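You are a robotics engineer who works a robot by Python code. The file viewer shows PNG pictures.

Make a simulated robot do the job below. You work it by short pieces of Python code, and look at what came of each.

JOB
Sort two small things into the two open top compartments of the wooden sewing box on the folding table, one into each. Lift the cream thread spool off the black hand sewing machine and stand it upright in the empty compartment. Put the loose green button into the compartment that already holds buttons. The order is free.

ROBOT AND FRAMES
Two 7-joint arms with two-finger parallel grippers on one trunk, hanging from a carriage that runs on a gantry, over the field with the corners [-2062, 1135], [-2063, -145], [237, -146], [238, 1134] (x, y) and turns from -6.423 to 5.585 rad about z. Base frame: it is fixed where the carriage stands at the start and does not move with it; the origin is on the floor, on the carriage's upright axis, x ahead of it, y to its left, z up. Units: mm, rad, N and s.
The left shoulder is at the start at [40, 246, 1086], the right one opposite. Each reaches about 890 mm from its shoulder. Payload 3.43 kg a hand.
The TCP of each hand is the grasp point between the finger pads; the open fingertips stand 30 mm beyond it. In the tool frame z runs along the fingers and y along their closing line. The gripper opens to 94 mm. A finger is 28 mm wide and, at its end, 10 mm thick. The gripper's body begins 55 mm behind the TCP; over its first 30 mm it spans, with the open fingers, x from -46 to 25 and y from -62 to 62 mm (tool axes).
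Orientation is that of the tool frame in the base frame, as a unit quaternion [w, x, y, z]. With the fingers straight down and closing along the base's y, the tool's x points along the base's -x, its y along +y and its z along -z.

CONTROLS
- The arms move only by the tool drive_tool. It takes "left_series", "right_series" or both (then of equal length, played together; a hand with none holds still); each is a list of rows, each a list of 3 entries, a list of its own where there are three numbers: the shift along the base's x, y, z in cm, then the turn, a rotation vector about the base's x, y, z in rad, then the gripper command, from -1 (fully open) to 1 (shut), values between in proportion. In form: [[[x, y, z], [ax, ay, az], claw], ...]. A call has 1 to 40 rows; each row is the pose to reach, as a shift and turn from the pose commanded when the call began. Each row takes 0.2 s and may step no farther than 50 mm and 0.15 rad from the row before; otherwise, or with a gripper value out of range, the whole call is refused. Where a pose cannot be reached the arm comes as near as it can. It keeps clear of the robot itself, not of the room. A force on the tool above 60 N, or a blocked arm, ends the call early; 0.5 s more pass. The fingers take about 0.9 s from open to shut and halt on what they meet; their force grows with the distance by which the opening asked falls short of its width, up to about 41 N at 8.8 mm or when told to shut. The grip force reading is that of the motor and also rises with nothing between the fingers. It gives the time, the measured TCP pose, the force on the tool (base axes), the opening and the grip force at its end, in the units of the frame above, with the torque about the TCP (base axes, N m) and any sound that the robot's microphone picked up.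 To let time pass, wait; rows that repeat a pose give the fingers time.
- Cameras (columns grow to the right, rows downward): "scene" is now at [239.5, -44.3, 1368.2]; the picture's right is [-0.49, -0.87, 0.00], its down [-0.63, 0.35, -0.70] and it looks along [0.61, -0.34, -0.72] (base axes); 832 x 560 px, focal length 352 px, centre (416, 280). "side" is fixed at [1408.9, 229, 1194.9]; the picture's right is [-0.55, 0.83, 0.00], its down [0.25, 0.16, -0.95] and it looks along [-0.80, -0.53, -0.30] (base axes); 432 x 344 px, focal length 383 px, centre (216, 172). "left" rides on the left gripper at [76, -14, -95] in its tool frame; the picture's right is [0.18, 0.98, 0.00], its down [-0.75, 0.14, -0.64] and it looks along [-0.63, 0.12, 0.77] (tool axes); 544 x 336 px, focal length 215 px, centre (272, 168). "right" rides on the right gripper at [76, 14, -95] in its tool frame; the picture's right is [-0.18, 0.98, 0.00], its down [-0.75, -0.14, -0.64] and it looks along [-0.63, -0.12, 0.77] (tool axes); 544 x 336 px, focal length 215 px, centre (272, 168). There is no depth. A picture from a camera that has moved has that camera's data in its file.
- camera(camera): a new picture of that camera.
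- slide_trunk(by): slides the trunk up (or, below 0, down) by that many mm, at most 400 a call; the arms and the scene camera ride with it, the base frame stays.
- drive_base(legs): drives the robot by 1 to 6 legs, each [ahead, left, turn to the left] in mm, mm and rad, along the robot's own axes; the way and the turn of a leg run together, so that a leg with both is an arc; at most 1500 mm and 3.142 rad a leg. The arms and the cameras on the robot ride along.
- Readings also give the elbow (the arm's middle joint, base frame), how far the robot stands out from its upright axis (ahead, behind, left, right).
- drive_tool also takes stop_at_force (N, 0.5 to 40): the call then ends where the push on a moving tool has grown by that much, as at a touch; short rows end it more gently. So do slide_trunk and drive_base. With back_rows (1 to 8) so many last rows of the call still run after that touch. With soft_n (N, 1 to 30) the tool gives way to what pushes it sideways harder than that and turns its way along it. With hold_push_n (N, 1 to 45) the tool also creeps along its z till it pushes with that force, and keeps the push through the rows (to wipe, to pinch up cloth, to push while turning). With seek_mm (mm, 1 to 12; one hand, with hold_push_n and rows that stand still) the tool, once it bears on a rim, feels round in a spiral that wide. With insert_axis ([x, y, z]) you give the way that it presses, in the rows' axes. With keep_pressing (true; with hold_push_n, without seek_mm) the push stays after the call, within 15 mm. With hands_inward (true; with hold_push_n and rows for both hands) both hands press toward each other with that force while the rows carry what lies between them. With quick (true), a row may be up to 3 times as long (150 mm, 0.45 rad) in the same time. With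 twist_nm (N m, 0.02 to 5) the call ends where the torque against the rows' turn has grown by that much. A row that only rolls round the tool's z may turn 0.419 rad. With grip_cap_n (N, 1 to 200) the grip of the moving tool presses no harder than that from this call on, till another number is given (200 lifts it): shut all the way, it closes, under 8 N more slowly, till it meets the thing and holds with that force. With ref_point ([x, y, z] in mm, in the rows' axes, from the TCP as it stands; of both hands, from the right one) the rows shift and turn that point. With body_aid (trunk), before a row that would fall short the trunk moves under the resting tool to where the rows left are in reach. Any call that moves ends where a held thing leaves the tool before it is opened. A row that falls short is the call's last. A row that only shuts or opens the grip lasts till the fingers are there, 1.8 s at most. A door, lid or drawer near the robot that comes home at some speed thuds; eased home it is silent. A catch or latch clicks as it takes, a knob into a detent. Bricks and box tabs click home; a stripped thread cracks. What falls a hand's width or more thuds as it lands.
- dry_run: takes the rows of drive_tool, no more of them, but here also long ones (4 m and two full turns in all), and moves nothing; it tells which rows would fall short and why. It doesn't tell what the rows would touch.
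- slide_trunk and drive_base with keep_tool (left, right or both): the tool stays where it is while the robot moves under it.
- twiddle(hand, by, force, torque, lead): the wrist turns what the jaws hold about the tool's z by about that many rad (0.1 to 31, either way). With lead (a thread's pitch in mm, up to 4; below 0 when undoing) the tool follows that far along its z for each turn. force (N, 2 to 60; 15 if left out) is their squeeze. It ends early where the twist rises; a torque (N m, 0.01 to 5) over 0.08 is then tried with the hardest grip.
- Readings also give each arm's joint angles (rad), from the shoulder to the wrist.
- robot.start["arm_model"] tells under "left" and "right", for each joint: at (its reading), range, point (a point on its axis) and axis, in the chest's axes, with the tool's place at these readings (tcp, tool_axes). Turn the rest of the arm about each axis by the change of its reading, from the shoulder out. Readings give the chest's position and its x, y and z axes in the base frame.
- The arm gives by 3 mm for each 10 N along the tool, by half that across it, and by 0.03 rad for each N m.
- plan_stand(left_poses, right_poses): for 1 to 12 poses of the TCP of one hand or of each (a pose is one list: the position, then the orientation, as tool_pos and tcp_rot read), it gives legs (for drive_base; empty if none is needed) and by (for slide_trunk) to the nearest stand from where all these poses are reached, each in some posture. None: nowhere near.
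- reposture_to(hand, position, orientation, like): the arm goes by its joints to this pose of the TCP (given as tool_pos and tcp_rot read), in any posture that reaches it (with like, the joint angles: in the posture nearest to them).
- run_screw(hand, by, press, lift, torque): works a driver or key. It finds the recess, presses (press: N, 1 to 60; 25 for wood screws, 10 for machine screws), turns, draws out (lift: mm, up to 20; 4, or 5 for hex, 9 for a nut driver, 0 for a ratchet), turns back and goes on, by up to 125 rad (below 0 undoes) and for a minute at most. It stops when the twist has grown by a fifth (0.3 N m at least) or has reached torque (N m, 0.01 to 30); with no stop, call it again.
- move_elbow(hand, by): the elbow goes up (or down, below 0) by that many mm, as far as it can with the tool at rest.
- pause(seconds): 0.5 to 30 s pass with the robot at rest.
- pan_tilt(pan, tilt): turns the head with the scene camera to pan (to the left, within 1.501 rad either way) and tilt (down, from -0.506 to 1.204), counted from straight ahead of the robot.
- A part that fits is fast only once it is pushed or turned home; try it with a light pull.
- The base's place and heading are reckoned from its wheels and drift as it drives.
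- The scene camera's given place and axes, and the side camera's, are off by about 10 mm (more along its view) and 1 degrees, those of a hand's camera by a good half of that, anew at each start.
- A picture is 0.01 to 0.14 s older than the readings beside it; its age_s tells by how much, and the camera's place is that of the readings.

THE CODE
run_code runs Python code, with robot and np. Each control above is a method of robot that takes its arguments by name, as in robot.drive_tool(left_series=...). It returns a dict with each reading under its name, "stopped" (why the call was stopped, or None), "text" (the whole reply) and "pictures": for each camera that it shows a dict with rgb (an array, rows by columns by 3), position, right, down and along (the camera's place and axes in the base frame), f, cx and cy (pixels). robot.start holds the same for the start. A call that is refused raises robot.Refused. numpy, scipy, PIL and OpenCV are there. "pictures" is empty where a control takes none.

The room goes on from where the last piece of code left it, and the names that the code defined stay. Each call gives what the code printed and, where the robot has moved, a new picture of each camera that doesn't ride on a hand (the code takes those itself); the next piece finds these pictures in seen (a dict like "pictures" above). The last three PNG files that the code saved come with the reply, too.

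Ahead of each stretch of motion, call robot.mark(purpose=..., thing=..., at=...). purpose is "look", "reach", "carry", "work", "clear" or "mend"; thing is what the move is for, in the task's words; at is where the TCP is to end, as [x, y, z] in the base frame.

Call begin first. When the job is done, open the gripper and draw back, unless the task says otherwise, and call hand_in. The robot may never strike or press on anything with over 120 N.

Request:
begin()

```text
The code runs in /workdir/runs/start0.
clock: 0.0
left_tool_pos: [555.7, 43.1, 1108.9]
left_tcp_rot: [-0.001, 0.0, 1.0, 0.0]
left_wrist_force: [0.6, 0.2, -0.5]
left_torque: [0.02, -0.01, 0.02]
left_finger_gap: 94.0
left_gripper_force: 0.0
left_joint angles: [2.395, -0.157, -2.365, 0.956, -1.459, 1.162, 2.389]
left_elbow: [282.0, 169.6, 1311.4]
right_tool_pos: [421.1, -329.4, 1137.0]
right_tcp_rot: [0.0, -0.001, 1.0, 0.0]
right_wrist_force: [-0.7, 0.3, -0.5]
right_torque: [-0.04, 0.01, 0.04]
right_finger_gap: 94.0
right_gripper_force: 0.0
right_joint angles: [-0.234, 2.56, 0.564, 1.759, -1.459, 0.953, 2.238]
right_elbow: [134.4, -419.5, 1363.7]
trunk travel left (down, up): [-479.0, 302.0]
robot x, y, heading: [1.8, 2.8, 0.005]
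stands out: [611.0, 94.0, 312.0, 501.0]
chest position: [-0.2, -1.0, 1087.2]
chest axes: [[1.0, 0.0, 0.0], [0.0, 1.0, 0.0], [0.0, 0.0, 1.0]]
head pan, tilt: [-0.508, 0.803]
at 0 s; pictures: scene, side
```

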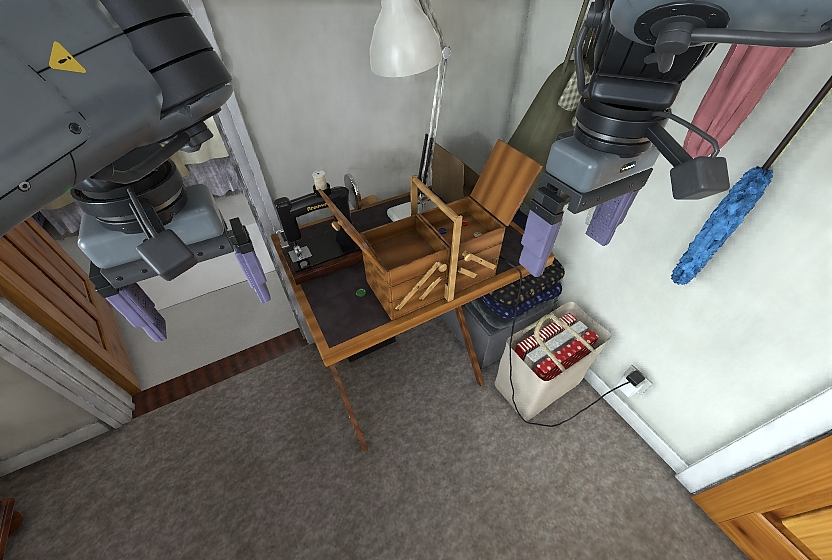

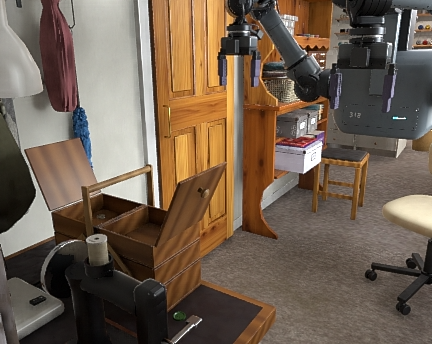

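```python
from PIL import Image
import json
print({k:v for k,v in robot.start.items() if k not in('pictures','text')})
P={}
for c in ['scene','side','left','right']:
    r=robot.camera(camera=c)
    p=r['pictures'][c]; P[c]=p
    print(c,{k:v for k,v in p.items() if k!='rgb'})
def crop(p,box,s,name):
    im=Image.fromarray(p['rgb']).crop(box)
    im=im.resize((int(im.width*s),int(im.height*s)),Image.BICUBIC); im.save(name)
crop(P['scene'],(260,120,580,380),4,'a.png')
crop(P['side'],(0,120,300,344),4,'b.png')
im=Image.new('RGB',(544,672));im.paste(Image.fromarray(P['left']['rgb']),(0,0));im.paste(Image.fromarray(P['right']['rgb']),(0,336));im.resize((1088,1344)).save('c.png')
```

```text
{'stopped': None, 'clock': 0.0, 'left_tool_pos': [555.7, 43.1, 1108.9], 'left_tcp_rot': [-0.001, 0.0, 1.0, 0.0], 'left_wrist_force': [0.6, 0.2, -0.5], 'left_torque': [0.02, -0.01, 0.02], 'left_finger_gap': 94.0, 'left_gripper_force': 0.0, 'left_joint angles': [2.395, -0.157, -2.365, 0.956, -1.459, 1.162, 2.389], 'left_elbow': [282.0, 169.6, 1311.4], 'right_tool_pos': [421.1, -329.4, 1137.0], 'right_tcp_rot': [0.0, -0.001, 1.0, 0.0], 'right_wrist_force': [-0.7, 0.3, -0.5], 'right_torque': [-0.04, 0.01, 0.04], 'right_finger_gap': 94.0, 'right_gripper_force': 0.0, 'right_joint angles': [-0.234, 2.56, 0.564, 1.759, -1.459, 0.953, 2.238], 'right_elbow': [134.4, -419.5, 1363.7], 'trunk travel left (down, up)': [-479.0, 302.0], 'robot x, y, heading': [1.8, 2.8, 0.005], 'stands out': [611.0, 94.0, 312.0, 501.0], 'chest position': [-0.2, -1.0, 1087.2], 'chest axes': [[1.0, 0.0, 0.0], [0.0, 1.0, 0.0], [0.0, 0.0, 1.0]], 'head pan, tilt': [-0.508, 0.803], 'arm_model': {'left': {'at': [2.39372, -0.15708, -2.36405, 0.95592, -1.45997, 1.16169, 2.38918], 'range': [[-1.15192, 2.96706], [-0.40143, 2.56563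], [-2.56563, 2.56563], [0.03491, 2.51327], [-1.46608, 1.46608], [-2.00713, 2.00713], [-3.00197, 3.00197]], 'point': [[40.0, 173.2, 0.0], [40.0, 246.2, 0.0], [108.3, 230.3, 73.6], [281.6, 171.5, 227.7], [503.9, -5.8, 244.0], [556.2, 43.3, 212.9], [556.2, 43.2, 157.9]], 'axis': [[0.0, -1.0, 0.0], [-0.7332, 0.0, 0.6801], [-0.6717, 0.1565, -0.7241], [0.5902, 0.7039, -0.3953], [-0.2903, -0.2719, -0.9175], [-0.6834, 0.7301, -0.0001], [-0.0001, 0.0001, 1.0]], 'slides': [False, False, False, False, False, False, False], 'tcp': [556.2, 43.2, 22.9], 'tool_axes': [[-1.0, 0.0001, -0.0001], [0.0001, 1.0, -0.0001], [0.0001, -0.0001, -1.0]]}, 'right': {'at': [-0.23387, 2.56005, 0.56409, 1.75982, -1.45892, 0.95295, 2.23699], 'range': [[-1.15192, 2.96706], [-0.40143, 2.56563], [-2.56563, 2.56563], [0.03491, 2.51327], [-1.46608, 1.46608], [-2.00713, 2.00713], [-3.00197, 3.00197]], 'point': [[40.0, -173.2, 0.0], [40.0, -246.2, 0.0], [59.7, -302.0, 82.6], [133.4, -418.3, 278.2], [381.8, -279.2, 285.4], [421.1, -329.3, 240.2], [421.1, -329.3, 185.2]], 'axis': [[0.0, -1.0, 0.0], [-0.9728, 0.0, 0.2317], [0.1936, -0.5494, 0.8128], [-0.4125, 0.7062, 0.5755], [0.3575, -0.4556, 0.8152], [0.7866, 0.6174, 0.0001], [0.0002, -0.0002, -1.0]], 'slides': [False, False, False, False, False, False, False], 'tcp': [421.2, -329.3, 50.2], 'tool_axes': [[-1.0, 0.0008, -0.0002], [0.0008, 1.0, -0.0002], [0.0002, -0.0002, -1.0]]}}}
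scene {'position': array([ 239.5,  -44.3, 1368.2]), 'right': array([-0.4866, -0.8736,  0.    ]), 'down': array([-0.6279,  0.3497, -0.6953]), 'along': array([ 0.6074, -0.3383, -0.7188]), 'f': 351.5, 'cx': 416.0, 'cy': 280.0, 'age_s': 0.026}
side {'position': array([1408.9,  229. , 1194.9]), 'right': array([-0.5529,  0.8332,  0.    ]), 'down': array([ 0.2477,  0.1644, -0.9548]), 'along': array([-0.7956, -0.5279, -0.2973]), 'f': 382.6, 'cx': 216.0, 'cy': 172.0, 'age_s': 0.051}
left {'position': array([ 479.9,   29.2, 1205.8]), 'right': array([-1.845e-01,  9.828e-01,  7.000e-04]), 'down': array([0.7538, 0.1411, 0.6418]), 'along': array([ 0.6306,  0.119 , -0.7669]), 'f': 215.4, 'cx': 272.0, 'cy': 168.0, 'age_s': 0.042}
right {'position': array([ 345.1, -314.4, 1232.5]), 'right': array([ 1.855e-01,  9.827e-01, -3.000e-04]), 'down': array([ 0.753 , -0.1419,  0.6426]), 'along': array([ 0.6314, -0.1194, -0.7663]), 'f': 215.4, 'cx': 272.0, 'cy': 168.0, 'age_s': 0.041}
at 0 s; pictures: a.png, b.png, c.png
```

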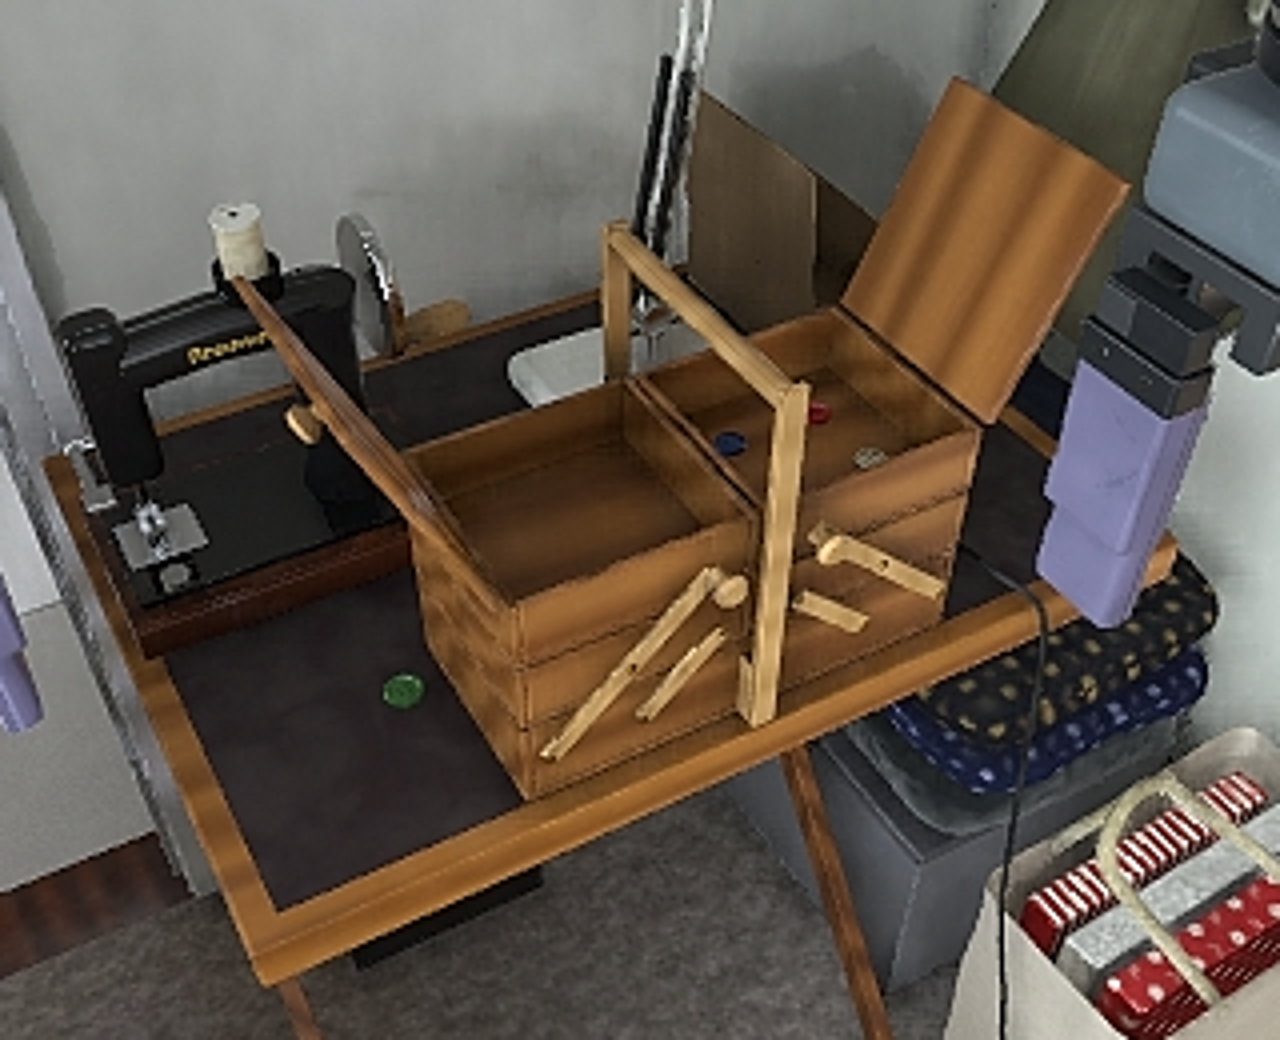

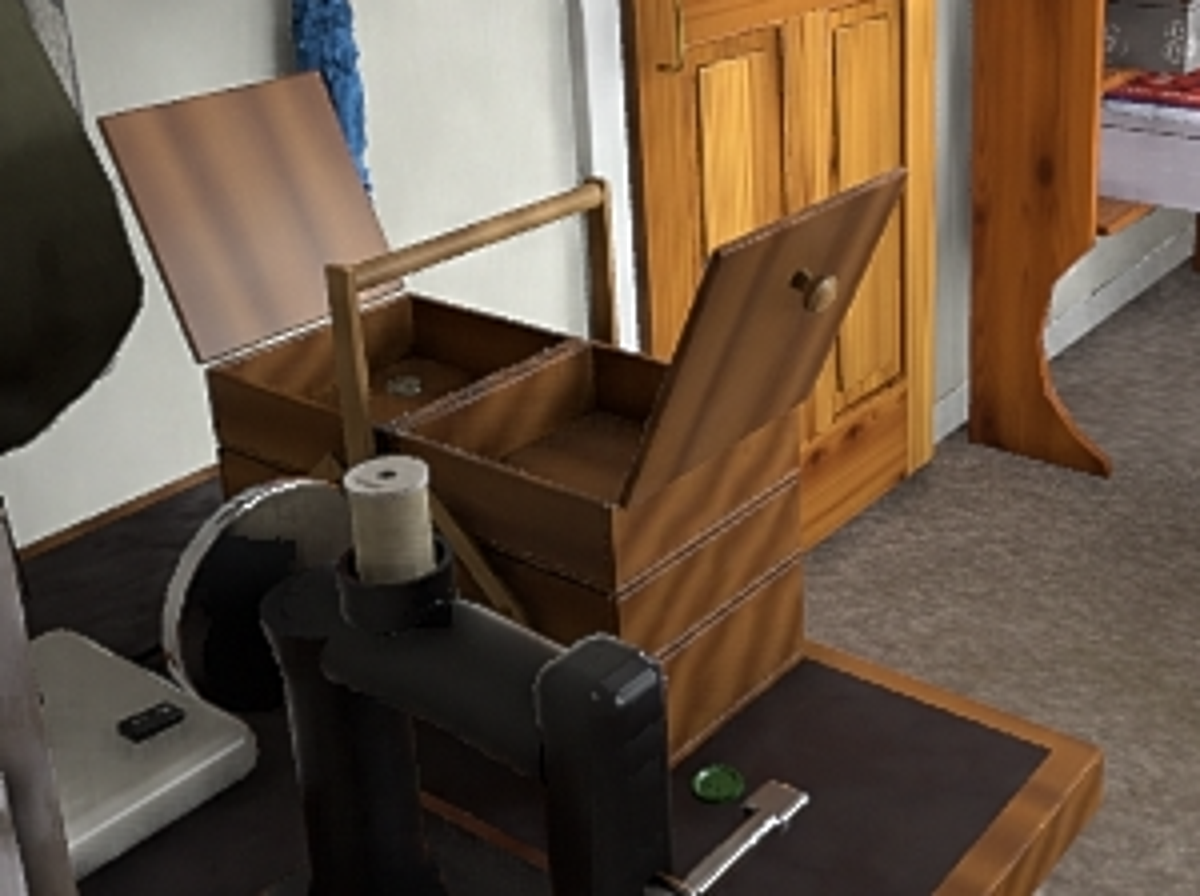

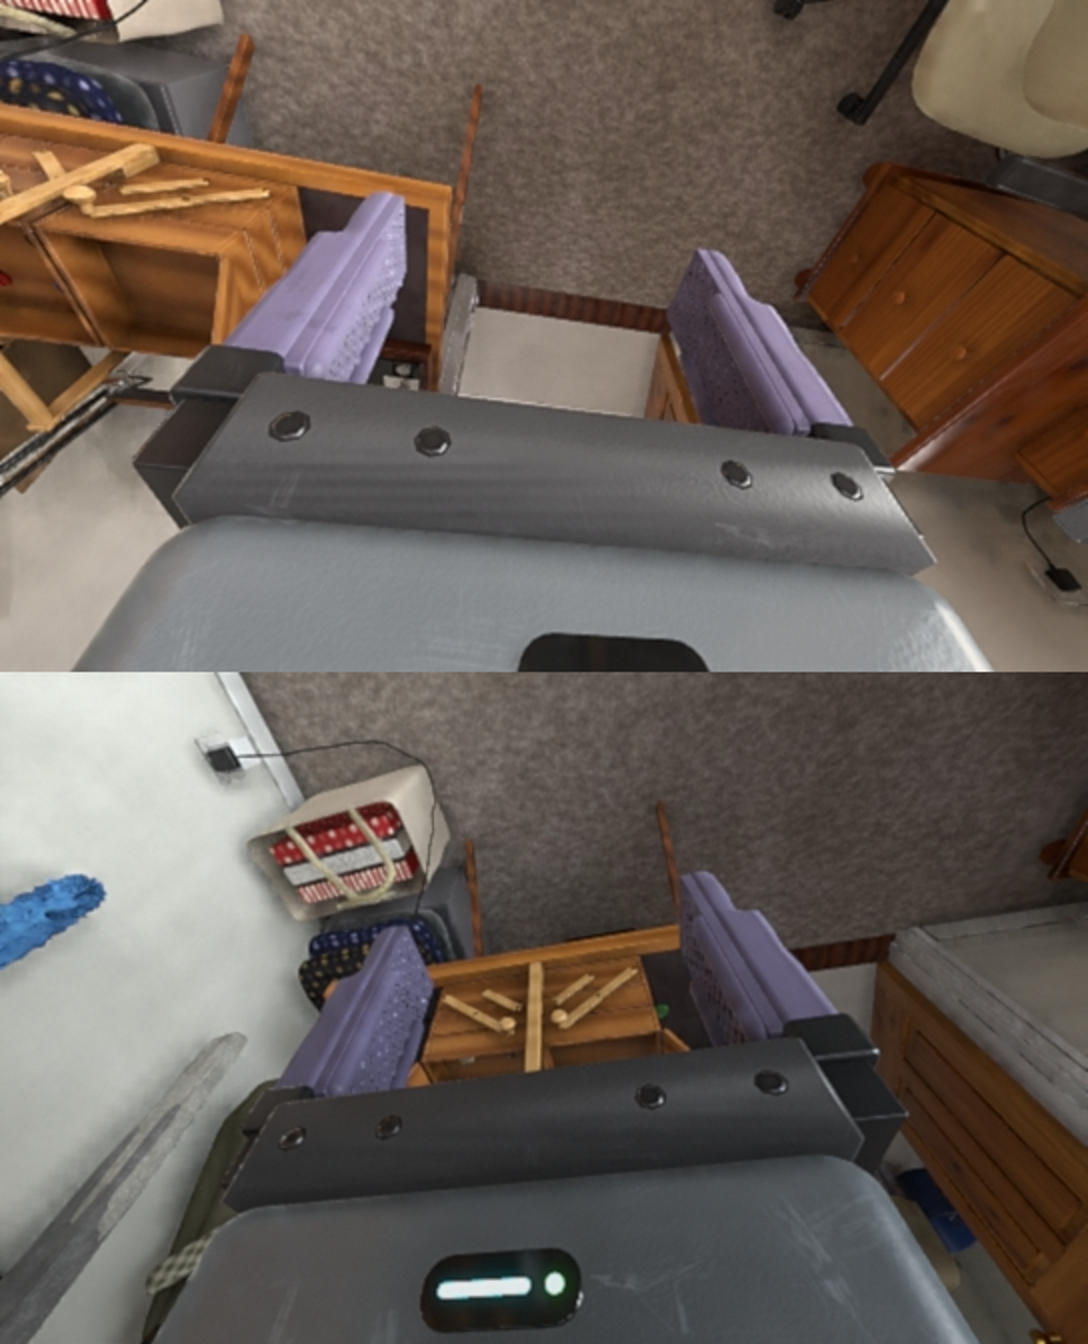

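```python
def ray(p,u,v):
    d=p['along']+p['right']*(u-p['cx'])/p['f']+p['down']*(v-p['cy'])/p['f']
    return np.array(p['position'],float),d/np.linalg.norm(d)
def tri(*rs):
    A=np.zeros((3,3));b=np.zeros(3)
    for o,d in rs:
        M=np.eye(3)-np.outer(d,d);A+=M;b+=M@o
    x=np.linalg.solve(A,b)
    return x,[float(np.linalg.norm(np.cross(x-o,d))) for o,d in rs]
def proj(p,x):
    d=np.array(x,float)-p['position'];z=d@p['along']
    return np.array([p['cx']+p['f']*(d@p['right'])/z,p['cy']+p['f']*(d@p['down'])/z])
def onz(p,u,v,z):
    o,d=ray(p,u,v);return o+d*(z-o[2])/d[2]
F={'spooltop':((233,212),(387,474)),'button':((403,690),(718,783)),'tablecorner':((255,955),(1100,748)),
'inlaycorner':((277,912),(1050,750)),
'boxbot':((530,797),(803,655)),'Llid_far':((235,280),(718,250)),'Rlid_far':((955,76),(98,120)),'Rlid_near':((1130,185),(319,72)),
'h_far':((617,228),(340,268)),'h_near':((795,388),(597,182)),'top_farL':((405,452),(617,508)),'top_farR':((835,308),(208,367)),'top_nearR':((978,432),(408,293)),'whitebtn':((870,458),(404,385)),'top_nearM':((755,512),(588,342)),'top_farM':((632,380),(385,430))}
np.set_printoptions(precision=1,suppress=True)
for k,(a,b) in F.items():
    x,e=tri(ray(P['scene'],260+a[0]/4,120+a[1]/4),ray(P['side'],b[0]/4,120+b[1]/4))
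    print(k,x,np.round(e,1))
crop(P['scene'],(290,150,370,230),12,'a.png')
crop(P['side'],(60,220,140,300),12,'b.png')
crop(P['scene'],(340,0,600,230),4,'c.png')
```

```text
spooltop [1064.2 -222.3  919.9] [0.4 0.4]
button [ 873.2 -223.2  654.4] [2.2 2.2]
tablecorner [726.8 -67.1 649.8] [2.5 2.5]
inlaycorner [746.9 -88.2 652.3] [2.4 2.4]
boxbot [ 749.  -257.2  653.4] [3.2 3.2]
Llid_far [ 904.1 -182.6  971.9] [2.1 2.1]
Rlid_far [ 911.8 -661.8  969.8] [1.2 1.2]
Rlid_near [ 751.1 -660.8  970.2] [0.5 0.5]
h_far [ 926.5 -422.4  923.5] [1.1 1.1]
h_near [ 732.  -422.1  924.8] [0.6 0.6]
top_farL [ 903.6 -257.9  824. ] [2.9 2.9]
top_farR [ 909.2 -585.6  823.5] [0.6 0.6]
top_nearR [ 752.6 -586.2  821.9] [0.6 0.6]
whitebtn [ 800.1 -541.9  782.6] [1.5 1.5]
top_nearM [ 752.5 -418.   824.5] [0.8 0.8]
top_farM [ 907.8 -423.1  822. ] [1.2 1.2]
at 0 s; pictures: a.png, b.png, c.png
```

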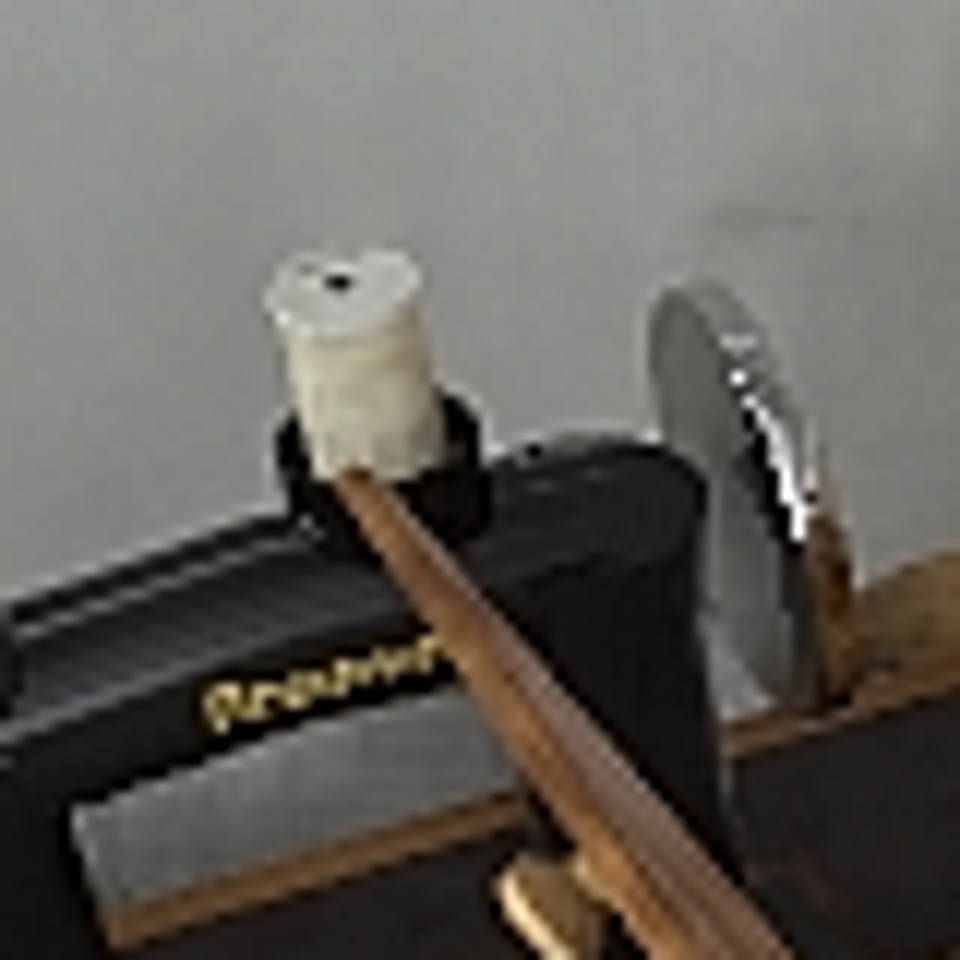

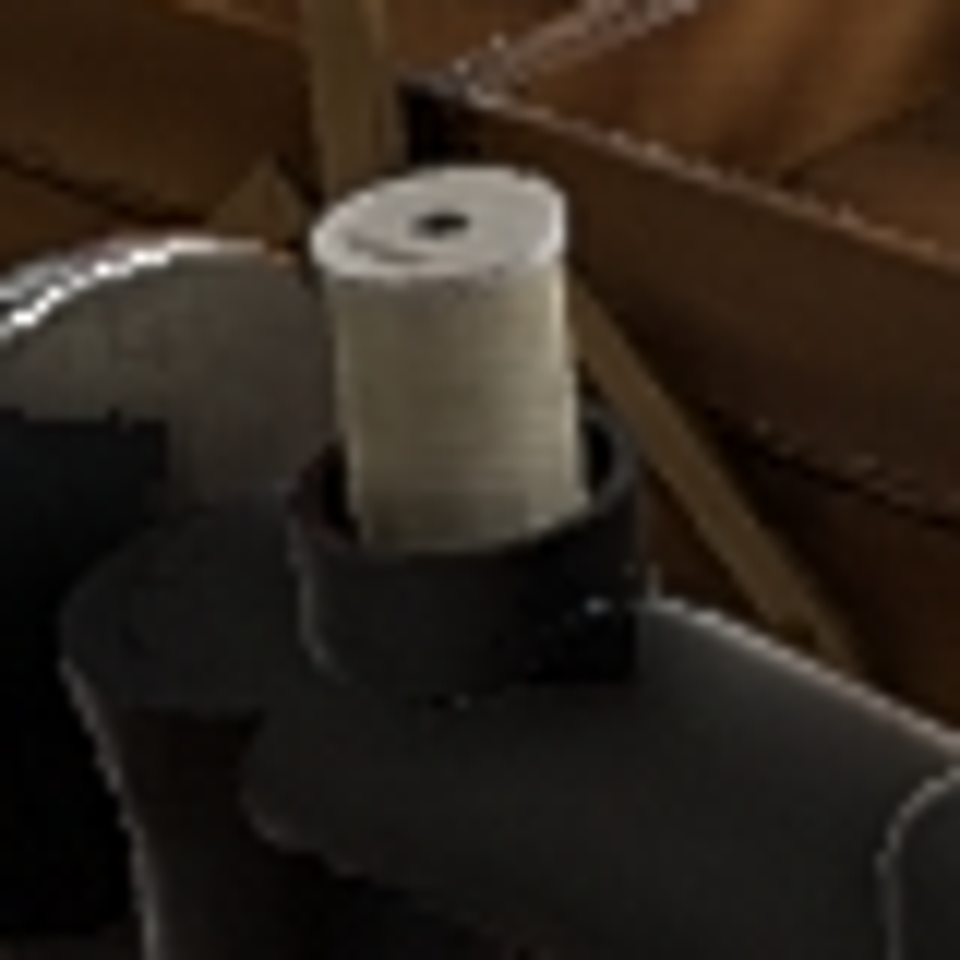

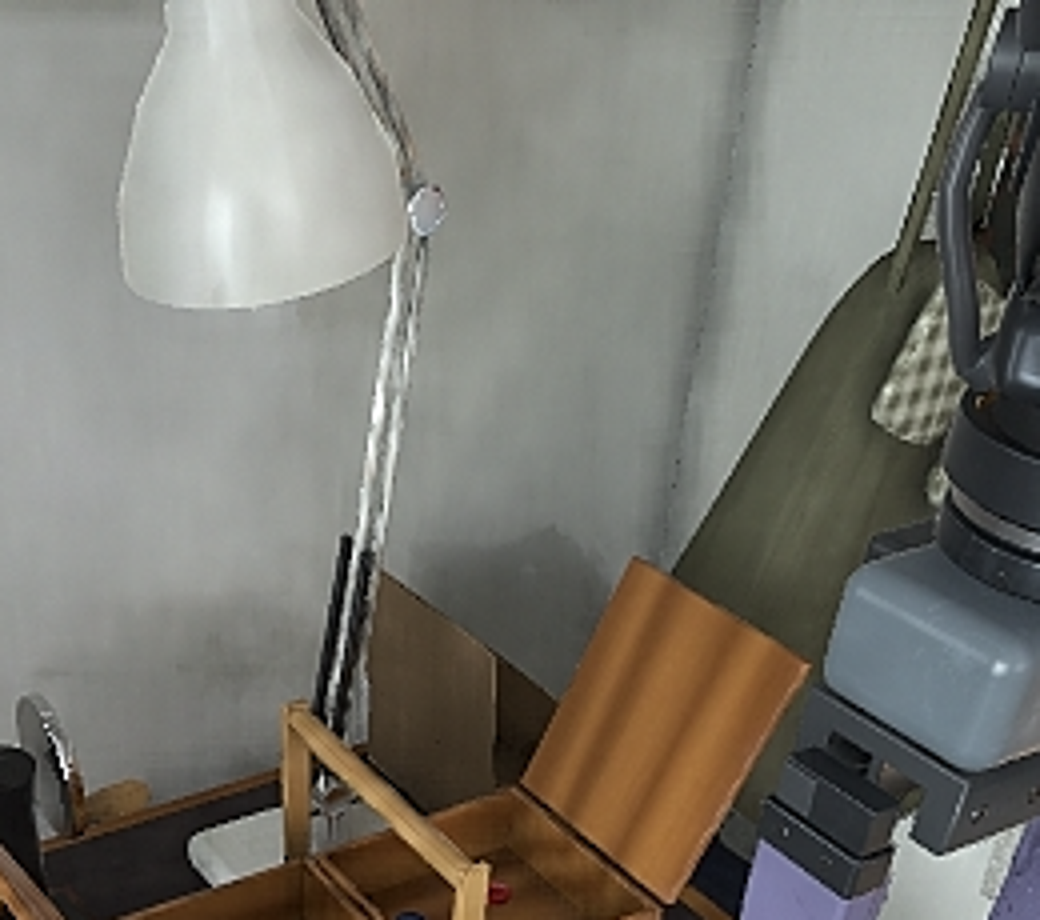

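```python
S=P['scene'];D=P['side']
def sc(a): return ray(S,260+a[0]/4,120+a[1]/4)
def sd(b): return ray(D,b[0]/4,120+b[1]/4)
print('knob',tri(sc((300,425)),sd((822,293))))
print('head top',tri(sc((88,325)),sd((600,660))))
print('wheel top',tri(sc((350,215)),sd((300,482))))
print('lamp base corner',tri(sc((510,365)),sd((250,735))))
for n,uv in {'mach base bot L':(148,660),'mach base bot R':(410,565),'table far L':(45,460),'table R near':(1178,535),'table far mid':(598,290)}.items():
    print(n,onz(S,260+uv[0]/4,120+uv[1]/4,652))
for n,uv in {'wall1':(587,380),'wall2':(677,475),'door':(760,558),'frameR':(308,343),'thr':(300,330),'frameL':(131,420),'thrL':(140,392),'bag':(527,422)}.items():
    print(n,onz(S,*uv,0))
# lamp shade
for t in range(600,1100,50):
    o,d=ray(S,406,52);x=o+d*t;print(t,x,proj(D,x), 'r',35.5/351.5*((x-o)@S['along']), 'r side px',35.5/351.5*((x-o)@S['along'])*382.6/((x-D['position'])@D['along']))
print('duster',tri(ray(S,765,170),ray(D,78,108)))
crop(D,(0,0,216,172),5,'a.png')
crop(D,(200,0,432,172),5,'b.png')
crop(S,(0,0,832,560),1.8,'c.png')
```

```text
knob (array([ 826.2, -181.9,  928.2]), [0.822446487922462, 0.8224464879224935])
head top (array([1060.3, -117.6,  873. ]), [0.26148133458374095, 0.26148133458377404])
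wheel top (array([1057.6, -292.7,  897.2]), [5.026873153741718, 5.026873153741604])
lamp base corner (array([1047.9, -386.2,  739.7]), [18.755138115186625, 18.755138115186707])
mach base bot L [989.6 -81.2 652. ]
mach base bot R [ 990.6 -279.6  652. ]
table far L [1249.5  -70.8  652. ]
table R near [ 736.3 -805.4  652. ]
table far mid [1253.6 -581.3  652. ]
wall1 [  526.2 -1035.1     0. ]
wall2 [  112.8 -1026.6    -0. ]
door [ -154.6 -1032.9     0. ]
frameR [1284.8  -56.     0. ]
thr [1375.1  -44.7    0. ]
frameL [1272.6  655.5    0. ]
thrL [1388.1  623.7    0. ]
bag [ 513.3 -691.5    0. ]
600 [ 757.1 -316.2 1233.4] [170.8  33.4] r 50.82540558906342 r side px 24.462551602086936
650 [ 800.2 -338.9 1222.2] [148.6  38.8] r 55.06085605481872 r side px 27.150632564002198
700 [ 843.4 -361.5 1211. ] [125.4  44.4] r 59.29630652057401 r side px 29.973792606678636
750 [ 886.5 -384.2 1199.7] [100.9  50.2] r 63.531756986329285 r side px 32.94247596002384
800 [ 929.6 -406.8 1188.5] [75.1 56.4] r 67.76720745208458 r side px 36.06823206031885
850 [ 972.8 -429.5 1177.3] [47.9 63. ] r 72.00265791783985 r side px 39.36386571368918
900 [1015.9 -452.1 1166.1] [19.2 69.8] r 76.23810838359515 r side px 42.8436124265627
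950 [1059.  -474.8 1154.8] [-11.2  77.1] r 80.47355884935043 r side px 46.523343965423344
1000 [1102.2 -497.5 1143.6] [-43.3  84.9] r 84.70900931510573 r side px 50.42081040634616
1050 [1145.3 -520.1 1132.4] [-77.4  93. ] r 88.944459780861 r side px 54.55592646174101
duster (array([  477.7, -1021.5,   994.8]), [0.9266276624817793, 0.9266276624816434])
at 0 s; pictures: a.png, b.png, c.png
```

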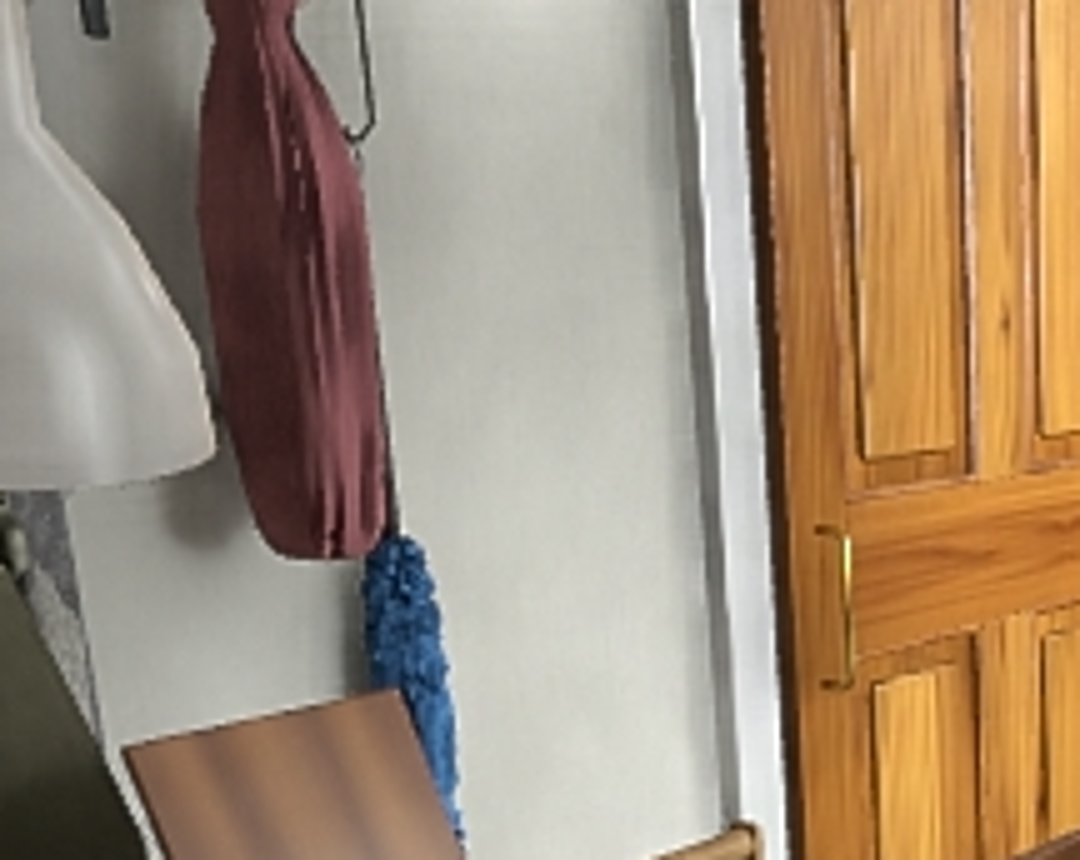

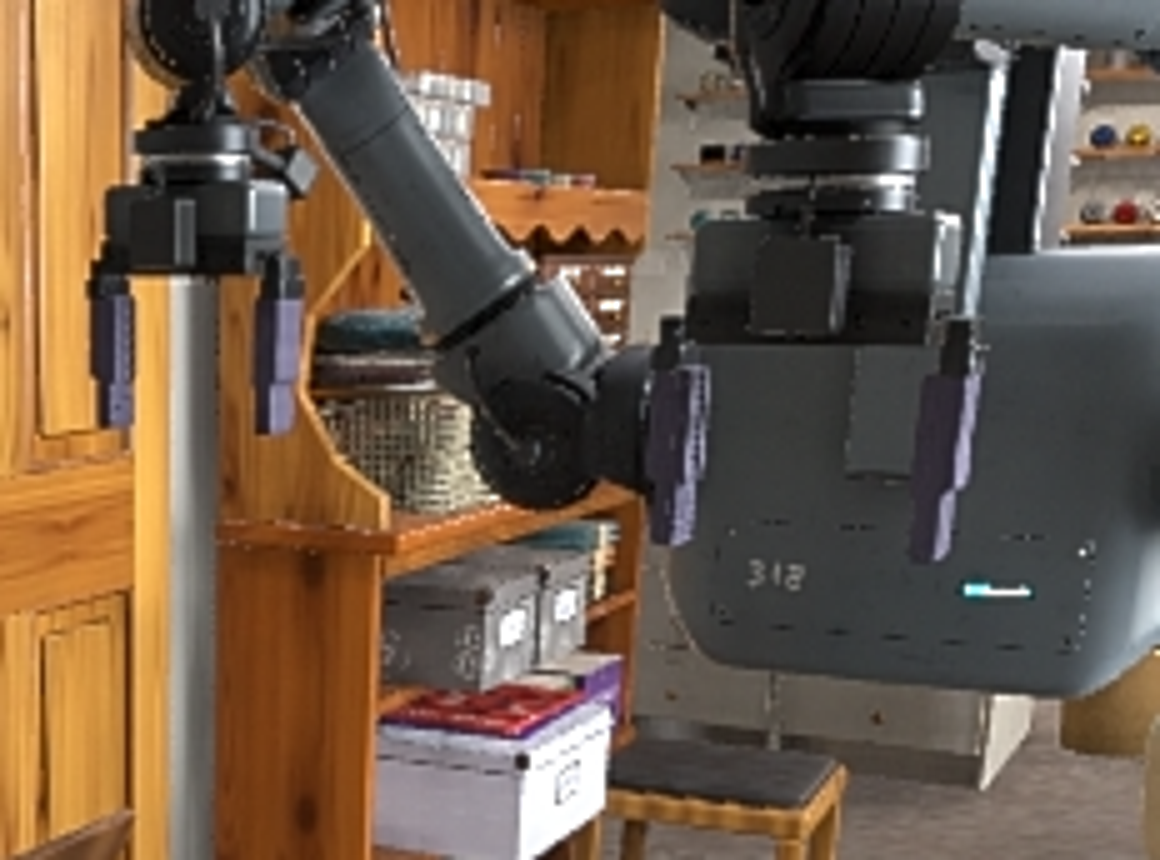

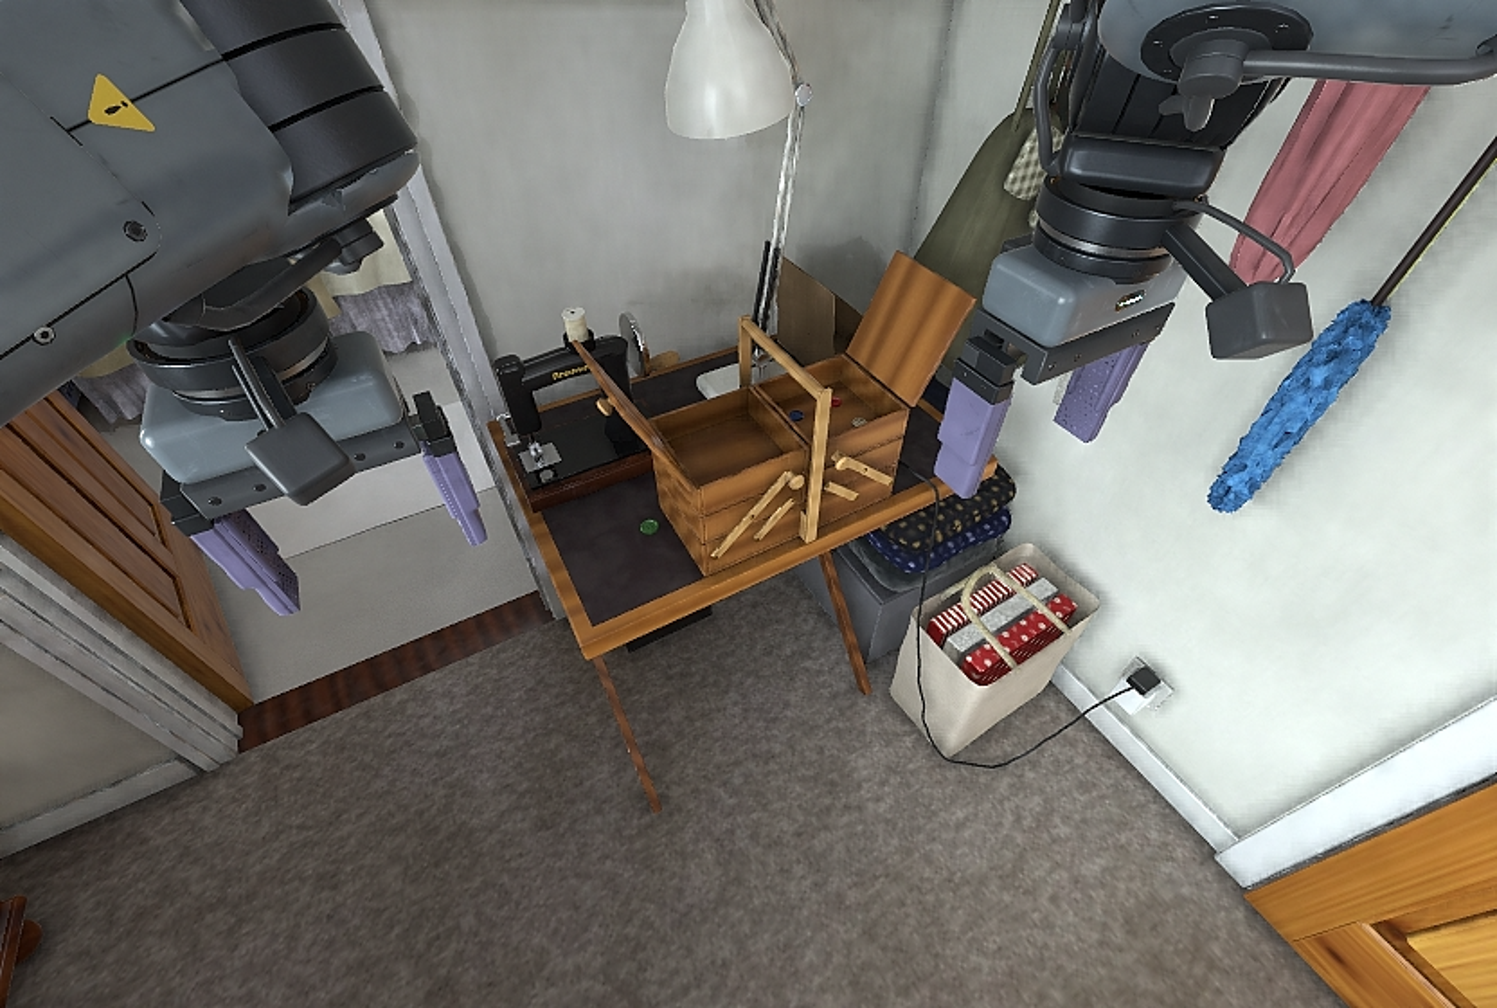

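```python
from scipy.spatial.transform import Rotation as Rot, Slerp
from scipy.optimize import least_squares
AM=robot.start['arm_model']
def fk(q,hand='left'):
    m=AM[hand];R=np.eye(3);t=np.zeros(3);pts=[]
    for i in range(7):
        p=R@np.array(m['point'][i])+t;a=R@np.array(m['axis'][i]);a/=np.linalg.norm(a)
        pts.append(p)
        Ri=Rot.from_rotvec(a*(q[i]-m['at'][i])).as_matrix()
        R=Ri@R;t=Ri@(t-p)+p
    return R@np.array(m['tcp'])+t,R@np.array(m['tool_axes']).T,np.array(pts)
R0=np.diag([-1.,1,-1])
def Rz(a): return Rot.from_rotvec([0,0,a]).as_matrix()
def ori(yaw,tilt):
    # yaw 0: camera toward -x ; tilt: hand leans toward the camera side (deg)
    return Rz(np.radians(yaw))@Rot.from_rotvec([0,-np.radians(tilt),0]).as_matrix()@R0
def quat(R):
    x,y,z,w=Rot.from_matrix(R).as_quat();return [w,x,y,z]
def mat(q): return Rot.from_quat([q[1],q[2],q[3],q[0]]).as_matrix()
rng=np.array(AM['left']['range'])
def ik(p,R,stand,q0):
    c=np.array([stand[0],stand[1],stand[3]]);Rb=Rz(stand[2])
    pl=Rb.T@(np.array(p)-c);Rl=Rb.T@R
    def f(q):
        a,b,_=fk(q);return np.r_[a-pl,200*Rot.from_matrix(b@Rl.T).as_rotvec(),2*(q-q0)]
    s=least_squares(f,np.clip(q0,rng[:,0]+.011,rng[:,1]-.011),bounds=(rng[:,0]+.01,rng[:,1]-.01))
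    pts=fk(s.x)[2]@Rb.T+c
    return s.x,np.linalg.norm(s.fun[:6]),pts
print(ori(-90,20).round(2))
poses={'pre':([850,-60,1000],ori(-85,18)),'btn':([873,-214,683],ori(-90,18)),'up':([850,-60,1030],ori(-85,18)),'over':([830,-515,1020],ori(0,18)),'rel':([830,-515,815],ori(0,18)),'over2':([830,-515,1020],ori(0,18)),'sp_up':([1064,-222,1040],ori(0,18)),'spool':([1060,-222,920],ori(0,18)),'place':([830,-330,835],ori(0,18))}
np.set_printoptions(precision=2,suppress=True,linewidth=170)
for stand in [(230,-140,-0.7,1087),(230,-140,-1.0,1087),(230,-140,-1.0,1200),(230,-60,-1.1,1087),(230,0,-1.2,1087)]:
    print(stand);q=np.array(AM['left']['at'])
    for k,(p,R) in poses.items():
        q,e,pts=ik(p,R,stand,q);print('  ',k,round(e,1),q,'elb',pts[3].round(),'w5',pts[4].round(),'w6',pts[5].round())
print(robot.plan_stand(left_poses=[list(p)+quat(R) for p,R in poses.values()])['text'])
```

```text
[[-0.   1.   0. ]
 [ 0.9  0.  -0.3]
 [-0.3  0.  -0.9]]
(230, -140, -0.7, 1087)
   pre 12.5 [ 2.85  1.3  -2.56  1.84 -1.46  0.44  1.26] elb [ 669.  233. 1183.] w5 [ 817.   -2. 1248.] w6 [ 850.  -11. 1177.]
   btn 0.0 [ 1.77  0.9  -2.41  1.55 -0.58  0.2   1.4 ] elb [ 756.   68. 1110.] w5 [ 858. -134.  937.] w6 [ 873. -155.  864.]
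   up 19.2 [ 2.88  1.24 -2.56  1.8  -1.46  0.5   1.26] elb [ 666.  226. 1202.] w5 [ 813.   -7. 1274.] w6 [ 850.  -15. 1205.]
   over 8.7 [ 2.02 -0.27 -2.56  0.49 -1.33  0.84  2.97] elb [ 581. -253. 1203.] w5 [ 695. -513. 1229.] w6 [ 766. -505. 1198.]
   rel 0.1 [ 1.65 -0.22 -2.27  0.41 -1.26  0.37  2.99] elb [ 606. -262. 1091.] w5 [ 722. -519. 1056.] w6 [ 771. -515.  996.]
   over2 8.7 [ 2.02 -0.27 -2.56  0.48 -1.34  0.84  2.97] elb [ 581. -253. 1203.] w5 [ 695. -513. 1229.] w6 [ 766. -505. 1198.]
   sp_up 4.8 [ 2.01  0.3  -2.56  0.38 -1.37  0.72  2.32] elb [ 710. -111. 1204.] w5 [ 947. -256. 1263.] w6 [1000. -219. 1219.]
   spool 0.1 [ 1.95  0.5  -2.37  0.77 -1.18  0.4   2.57] elb [ 737.  -57. 1181.] w5 [ 955. -239. 1161.] w6 [1001. -222. 1101.]
   place 32.3 [ 1.65  0.61 -1.68  1.46 -1.46 -0.17  2.99] elb [ 754.  -37. 1107.] w5 [ 795. -319. 1093.] w6 [ 800. -323. 1015.]
(230, -140, -1.0, 1087)
   pre 185.6 [ 2.74  1.43 -2.56  1.59 -1.46  0.36  1.22] elb [ 766.   98. 1136.] w5 [ 920. -135. 1189.] w6 [ 939. -150. 1115.]
   btn 0.0 [ 2.01  1.47 -2.56  1.76 -0.73  0.04  1.26] elb [ 773.   91. 1086.] w5 [ 870. -132.  938.] w6 [ 873. -155.  864.]
   up 0.1 [ 0.93  2.16 -0.64  1.98 -1.46  0.6   1.19] elb [ 638.  221. 1210.] w5 [ 804.   -1. 1277.] w6 [ 845.   -1. 1211.]
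   over 20.6 [ 2.17  0.2  -2.43  0.89 -1.46  0.62  2.99] elb [ 657. -260. 1256.] w5 [ 729. -536. 1256.] w6 [ 789. -529. 1207.]
   rel 25.1 [ 1.6   0.46 -1.71  0.96 -1.46 -0.16  2.99] elb [ 733. -242. 1093.] w5 [ 787. -521. 1072.] w6 [ 795. -522.  994.]
   over2 20.6 [ 2.17  0.2  -2.43  0.89 -1.46  0.62  2.99] elb [ 656. -260. 1256.] w5 [ 729. -536. 1256.] w6 [ 789. -529. 1207.]
   sp_up 0.0 [ 2.44  0.89 -2.56  0.98 -1.45  0.3   2.46] elb [ 761.  -43. 1243.] w5 [ 965. -237. 1286.] w6 [1005. -222. 1221.]
   spool 0.0 [ 2.33  1.05 -2.54  1.21 -1.26  0.16  2.63] elb [ 781.  -14. 1194.] w5 [ 967. -228. 1171.] w6 [1001. -222. 1101.]
   place 53.1 [ 1.61  1.17 -1.61  1.79 -1.46 -0.2   2.99] elb [ 798.  -14. 1092.] w5 [ 815. -298. 1090.] w6 [ 816. -306. 1012.]
(230, -140, -1.0, 1200)
   pre 0.1 [ 1.58  2.04 -1.39  2.06 -1.46  0.22  1.14] elb [ 657.  236. 1205.] w5 [ 828.   14. 1255.] w6 [ 845.   -1. 1181.]
   btn 0.0 [ 0.95  1.32 -1.69  1.51 -0.55  0.02  1.15] elb [ 777.   56. 1130.] w5 [ 871. -132.  938.] w6 [ 873. -155.  864.]
   up 0.0 [ 1.07  2.14 -1.05  2.09 -1.21  0.39  1.22] elb [ 640.  233. 1290.] w5 [ 816.    8. 1283.] w6 [ 845.   -1. 1211.]
   over 31.9 [ 1.9   0.35 -2.1   0.92 -1.46  0.25  2.99] elb [ 705. -256. 1292.] w5 [ 764. -534. 1274.] w6 [ 801. -531. 1205.]
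   rel 0.1 [ 1.3   0.45 -1.45  0.92 -1.38 -0.5   2.99] elb [ 726. -235. 1119.] w5 [ 786. -510. 1072.] w6 [ 771. -515.  996.]
   over2 31.9 [ 1.9   0.35 -2.1   0.92 -1.46  0.25  2.99] elb [ 705. -257. 1292.] w5 [ 764. -535. 1274.] w6 [ 801. -531. 1205.]
   sp_up 0.0 [ 2.17  1.11 -2.23  1.13 -1.4   0.02  2.53] elb [ 788.  -13. 1283.] w5 [ 980. -223. 1295.] w6 [1005. -222. 1221.]
   spool 0.0 [ 1.94  1.14 -2.26  1.2  -1.14 -0.01  2.63] elb [ 796.  -13. 1240.] w5 [ 978. -222. 1175.] w6 [1001. -222. 1101.]
   place 28.1 [ 0.87  1.06 -0.98  1.71 -1.46 -0.6   2.99] elb [ 781.  -20. 1091.] w5 [ 814. -302. 1082.] w6 [ 790. -312. 1008.]
(230, -60, -1.1, 1087)
   pre 171.9 [ 2.77  1.42 -2.56  1.69 -1.46  0.31  1.42] elb [ 786.  123. 1141.] w5 [ 889. -136. 1200.] w6 [ 908. -155. 1126.]
   btn 0.0 [ 1.99  1.4  -2.56  1.73 -0.68  0.04  1.39] elb [ 798.   96. 1093.] w5 [ 870. -132.  938.] w6 [ 873. -155.  864.]
   up 0.1 [ 0.93  2.12 -0.6   2.02 -1.46  0.55  1.36] elb [ 681.  254. 1205.] w5 [ 804.    7. 1276.] w6 [ 845.   -1. 1211.]
   over 2.6 [ 2.06  0.11 -2.55  0.61 -1.46  0.7   2.99] elb [ 626. -253. 1223.] w5 [ 708. -525. 1243.] w6 [ 773. -517. 1201.]
   rel 3.3 [ 1.59  0.34 -1.72  0.66 -1.46 -0.18  2.99] elb [ 691. -241. 1090.] w5 [ 764. -516. 1073.] w6 [ 774. -517.  995.]
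   over2 2.6 [ 2.06  0.11 -2.55  0.61 -1.46  0.7   2.99] elb [ 625. -253. 1223.] w5 [ 708. -525. 1243.] w6 [ 773. -517. 1201.]
   sp_up 1.9 [ 2.39  0.86 -2.56  0.89 -1.46  0.32  2.51] elb [ 768.  -32. 1240.] w5 [ 963. -235. 1284.] w6 [1005. -221. 1220.]
   spool 0.0 [ 2.27  1.01 -2.53  1.12 -1.27  0.18  2.69] elb [ 790.   -5. 1193.] w5 [ 966. -228. 1170.] w6 [1001. -222. 1101.]
   place 57.0 [ 1.64  1.08 -1.66  1.61 -1.46 -0.17  2.99] elb [ 805.  -23. 1098.] w5 [ 819. -307. 1091.] w6 [ 821. -314. 1013.]
(230, 0, -1.2, 1087)
   pre 173.7 [ 2.77  1.42 -2.56  1.69 -1.46  0.28  1.51] elb [ 802.  127. 1141.] w5 [ 879. -141. 1200.] w6 [ 896. -161. 1126.]
   btn 0.0 [ 1.99  1.41 -2.56  1.69 -0.68  0.04  1.46] elb [ 811.  100. 1093.] w5 [ 870. -132.  938.] w6 [ 873. -155.  864.]
   up 0.1 [ 0.95  2.13 -0.61  2.03 -1.46  0.52  1.46] elb [ 708.  270. 1203.] w5 [ 805.   12. 1276.] w6 [ 845.   -1. 1211.]
   over 12.7 [ 1.99  0.13 -2.56  0.46 -1.46  0.67  2.97] elb [ 615. -236. 1202.] w5 [ 700. -505. 1239.] w6 [ 765. -500. 1197.]
   rel 0.1 [ 1.61  0.15 -2.23  0.3  -1.33  0.33  2.99] elb [ 622. -254. 1081.] w5 [ 725. -519. 1059.] w6 [ 771. -515.  996.]
   over2 12.7 [ 1.99  0.13 -2.56  0.46 -1.46  0.67  2.97] elb [ 615. -236. 1202.] w5 [ 700. -505. 1239.] w6 [ 765. -500. 1197.]
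   sp_up 7.3 [ 2.38  0.88 -2.56  0.83 -1.46  0.3   2.53] elb [ 772.  -22. 1234.] w5 [ 961. -230. 1282.] w6 [1003. -219. 1217.]
   spool 0.0 [ 2.25  1.02 -2.53  1.04 -1.3   0.18  2.7 ] elb [ 795.   -1. 1188.] w5 [ 965. -228. 1170.] w6 [1001. -222. 1101.]
   place 57.1 [ 1.68  1.04 -1.72  1.47 -1.46 -0.14  2.99] elb [ 803.  -32. 1103.] w5 [ 819. -317. 1092.] w6 [ 823. -322. 1014.]
legs: [[237.3, -142.9, 0.0], [0.0, 0.0, -1.047]]
by: 0.0
at 0 s; pictures: scene, side
```

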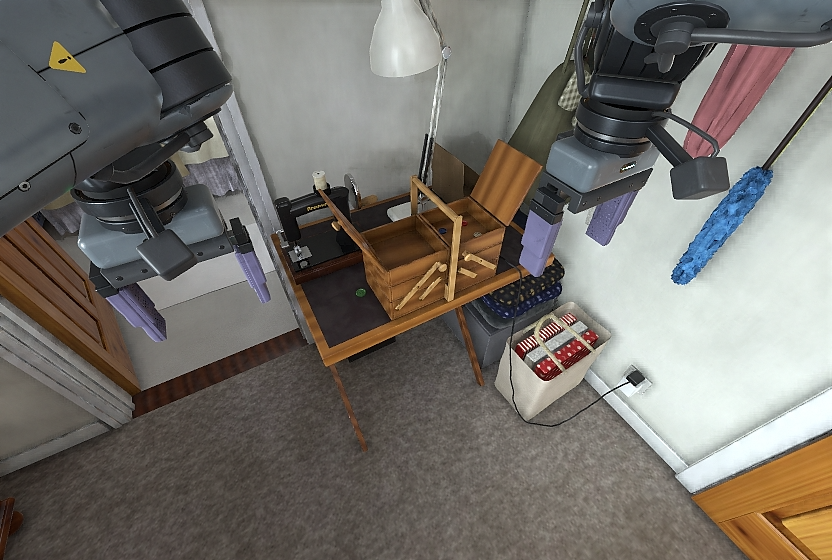

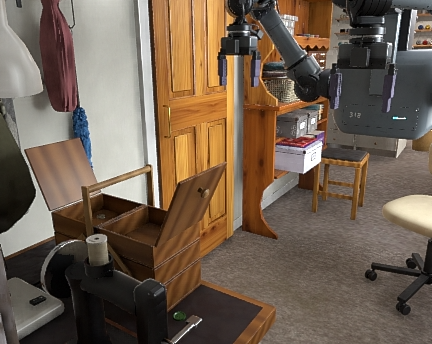

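```python
from PIL import ImageDraw
def avg(c,n=6):
    ps=[robot.camera(camera=c)['pictures'][c] for i in range(n)]
    p=dict(ps[-1]);p['rgb']=np.mean([q['rgb'].astype(float) for q in ps],0).round().astype(np.uint8);return p
S=avg('scene');D=avg('side');L0=avg('left');Rr0=avg('right')
def over(p,box,s,name,pts=(),lines=()):
    im=Image.fromarray(p['rgb']).crop(box);im=im.resize((int(im.width*s),int(im.height*s)),Image.BICUBIC)
    d=ImageDraw.Draw(im)
    T=lambda x:tuple((proj(p,x)-np.array(box[:2]))*s)
    for x in pts:
        u,v=T(x);d.ellipse([u-3,v-3,u+3,v+3],outline='red')
    for l in lines: d.line([T(x) for x in l],fill='yellow')
    im.save(name)
def fingerlines(p,R,g):
    return [[np.array(p)+R@np.array(v) for v in [(-14,s*g/2,-30),(-14,s*g/2,30),(14,s*g/2,30),(14,s*g/2,-30)]] for s in(-1,1)]
st=robot.start
over(S,(500,160,660,290),7,'a.png',lines=fingerlines(st['right_tool_pos'],mat(st['right_tcp_rot']),94))
over(L0,(100,70,440,240),4,'b.png',lines=fingerlines(st['left_tool_pos'],mat(st['left_tcp_rot']),94))
over(S,(340,272,380,312),20,'c.png')
print(onz(S,260+428/4,120+640/4,653),onz(D,672/4,120+765/4,653),onz(D,803/4,120+655/4,653),onz(D,718/4,120+783/4,656),onz(S,260+403/4,120+690/4,656),onz(S,260+530/4,120+797/4,653))
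```

```text
[ 911.35 -259.73  653.  ] [ 874.33 -252.21  653.  ] [ 749.4  -253.57  653.  ] [ 875.13 -219.2   656.  ] [ 873.18 -224.9   656.  ] [ 751.19 -260.58  653.  ]
at 0 s; pictures: a.png, b.png, c.png
```

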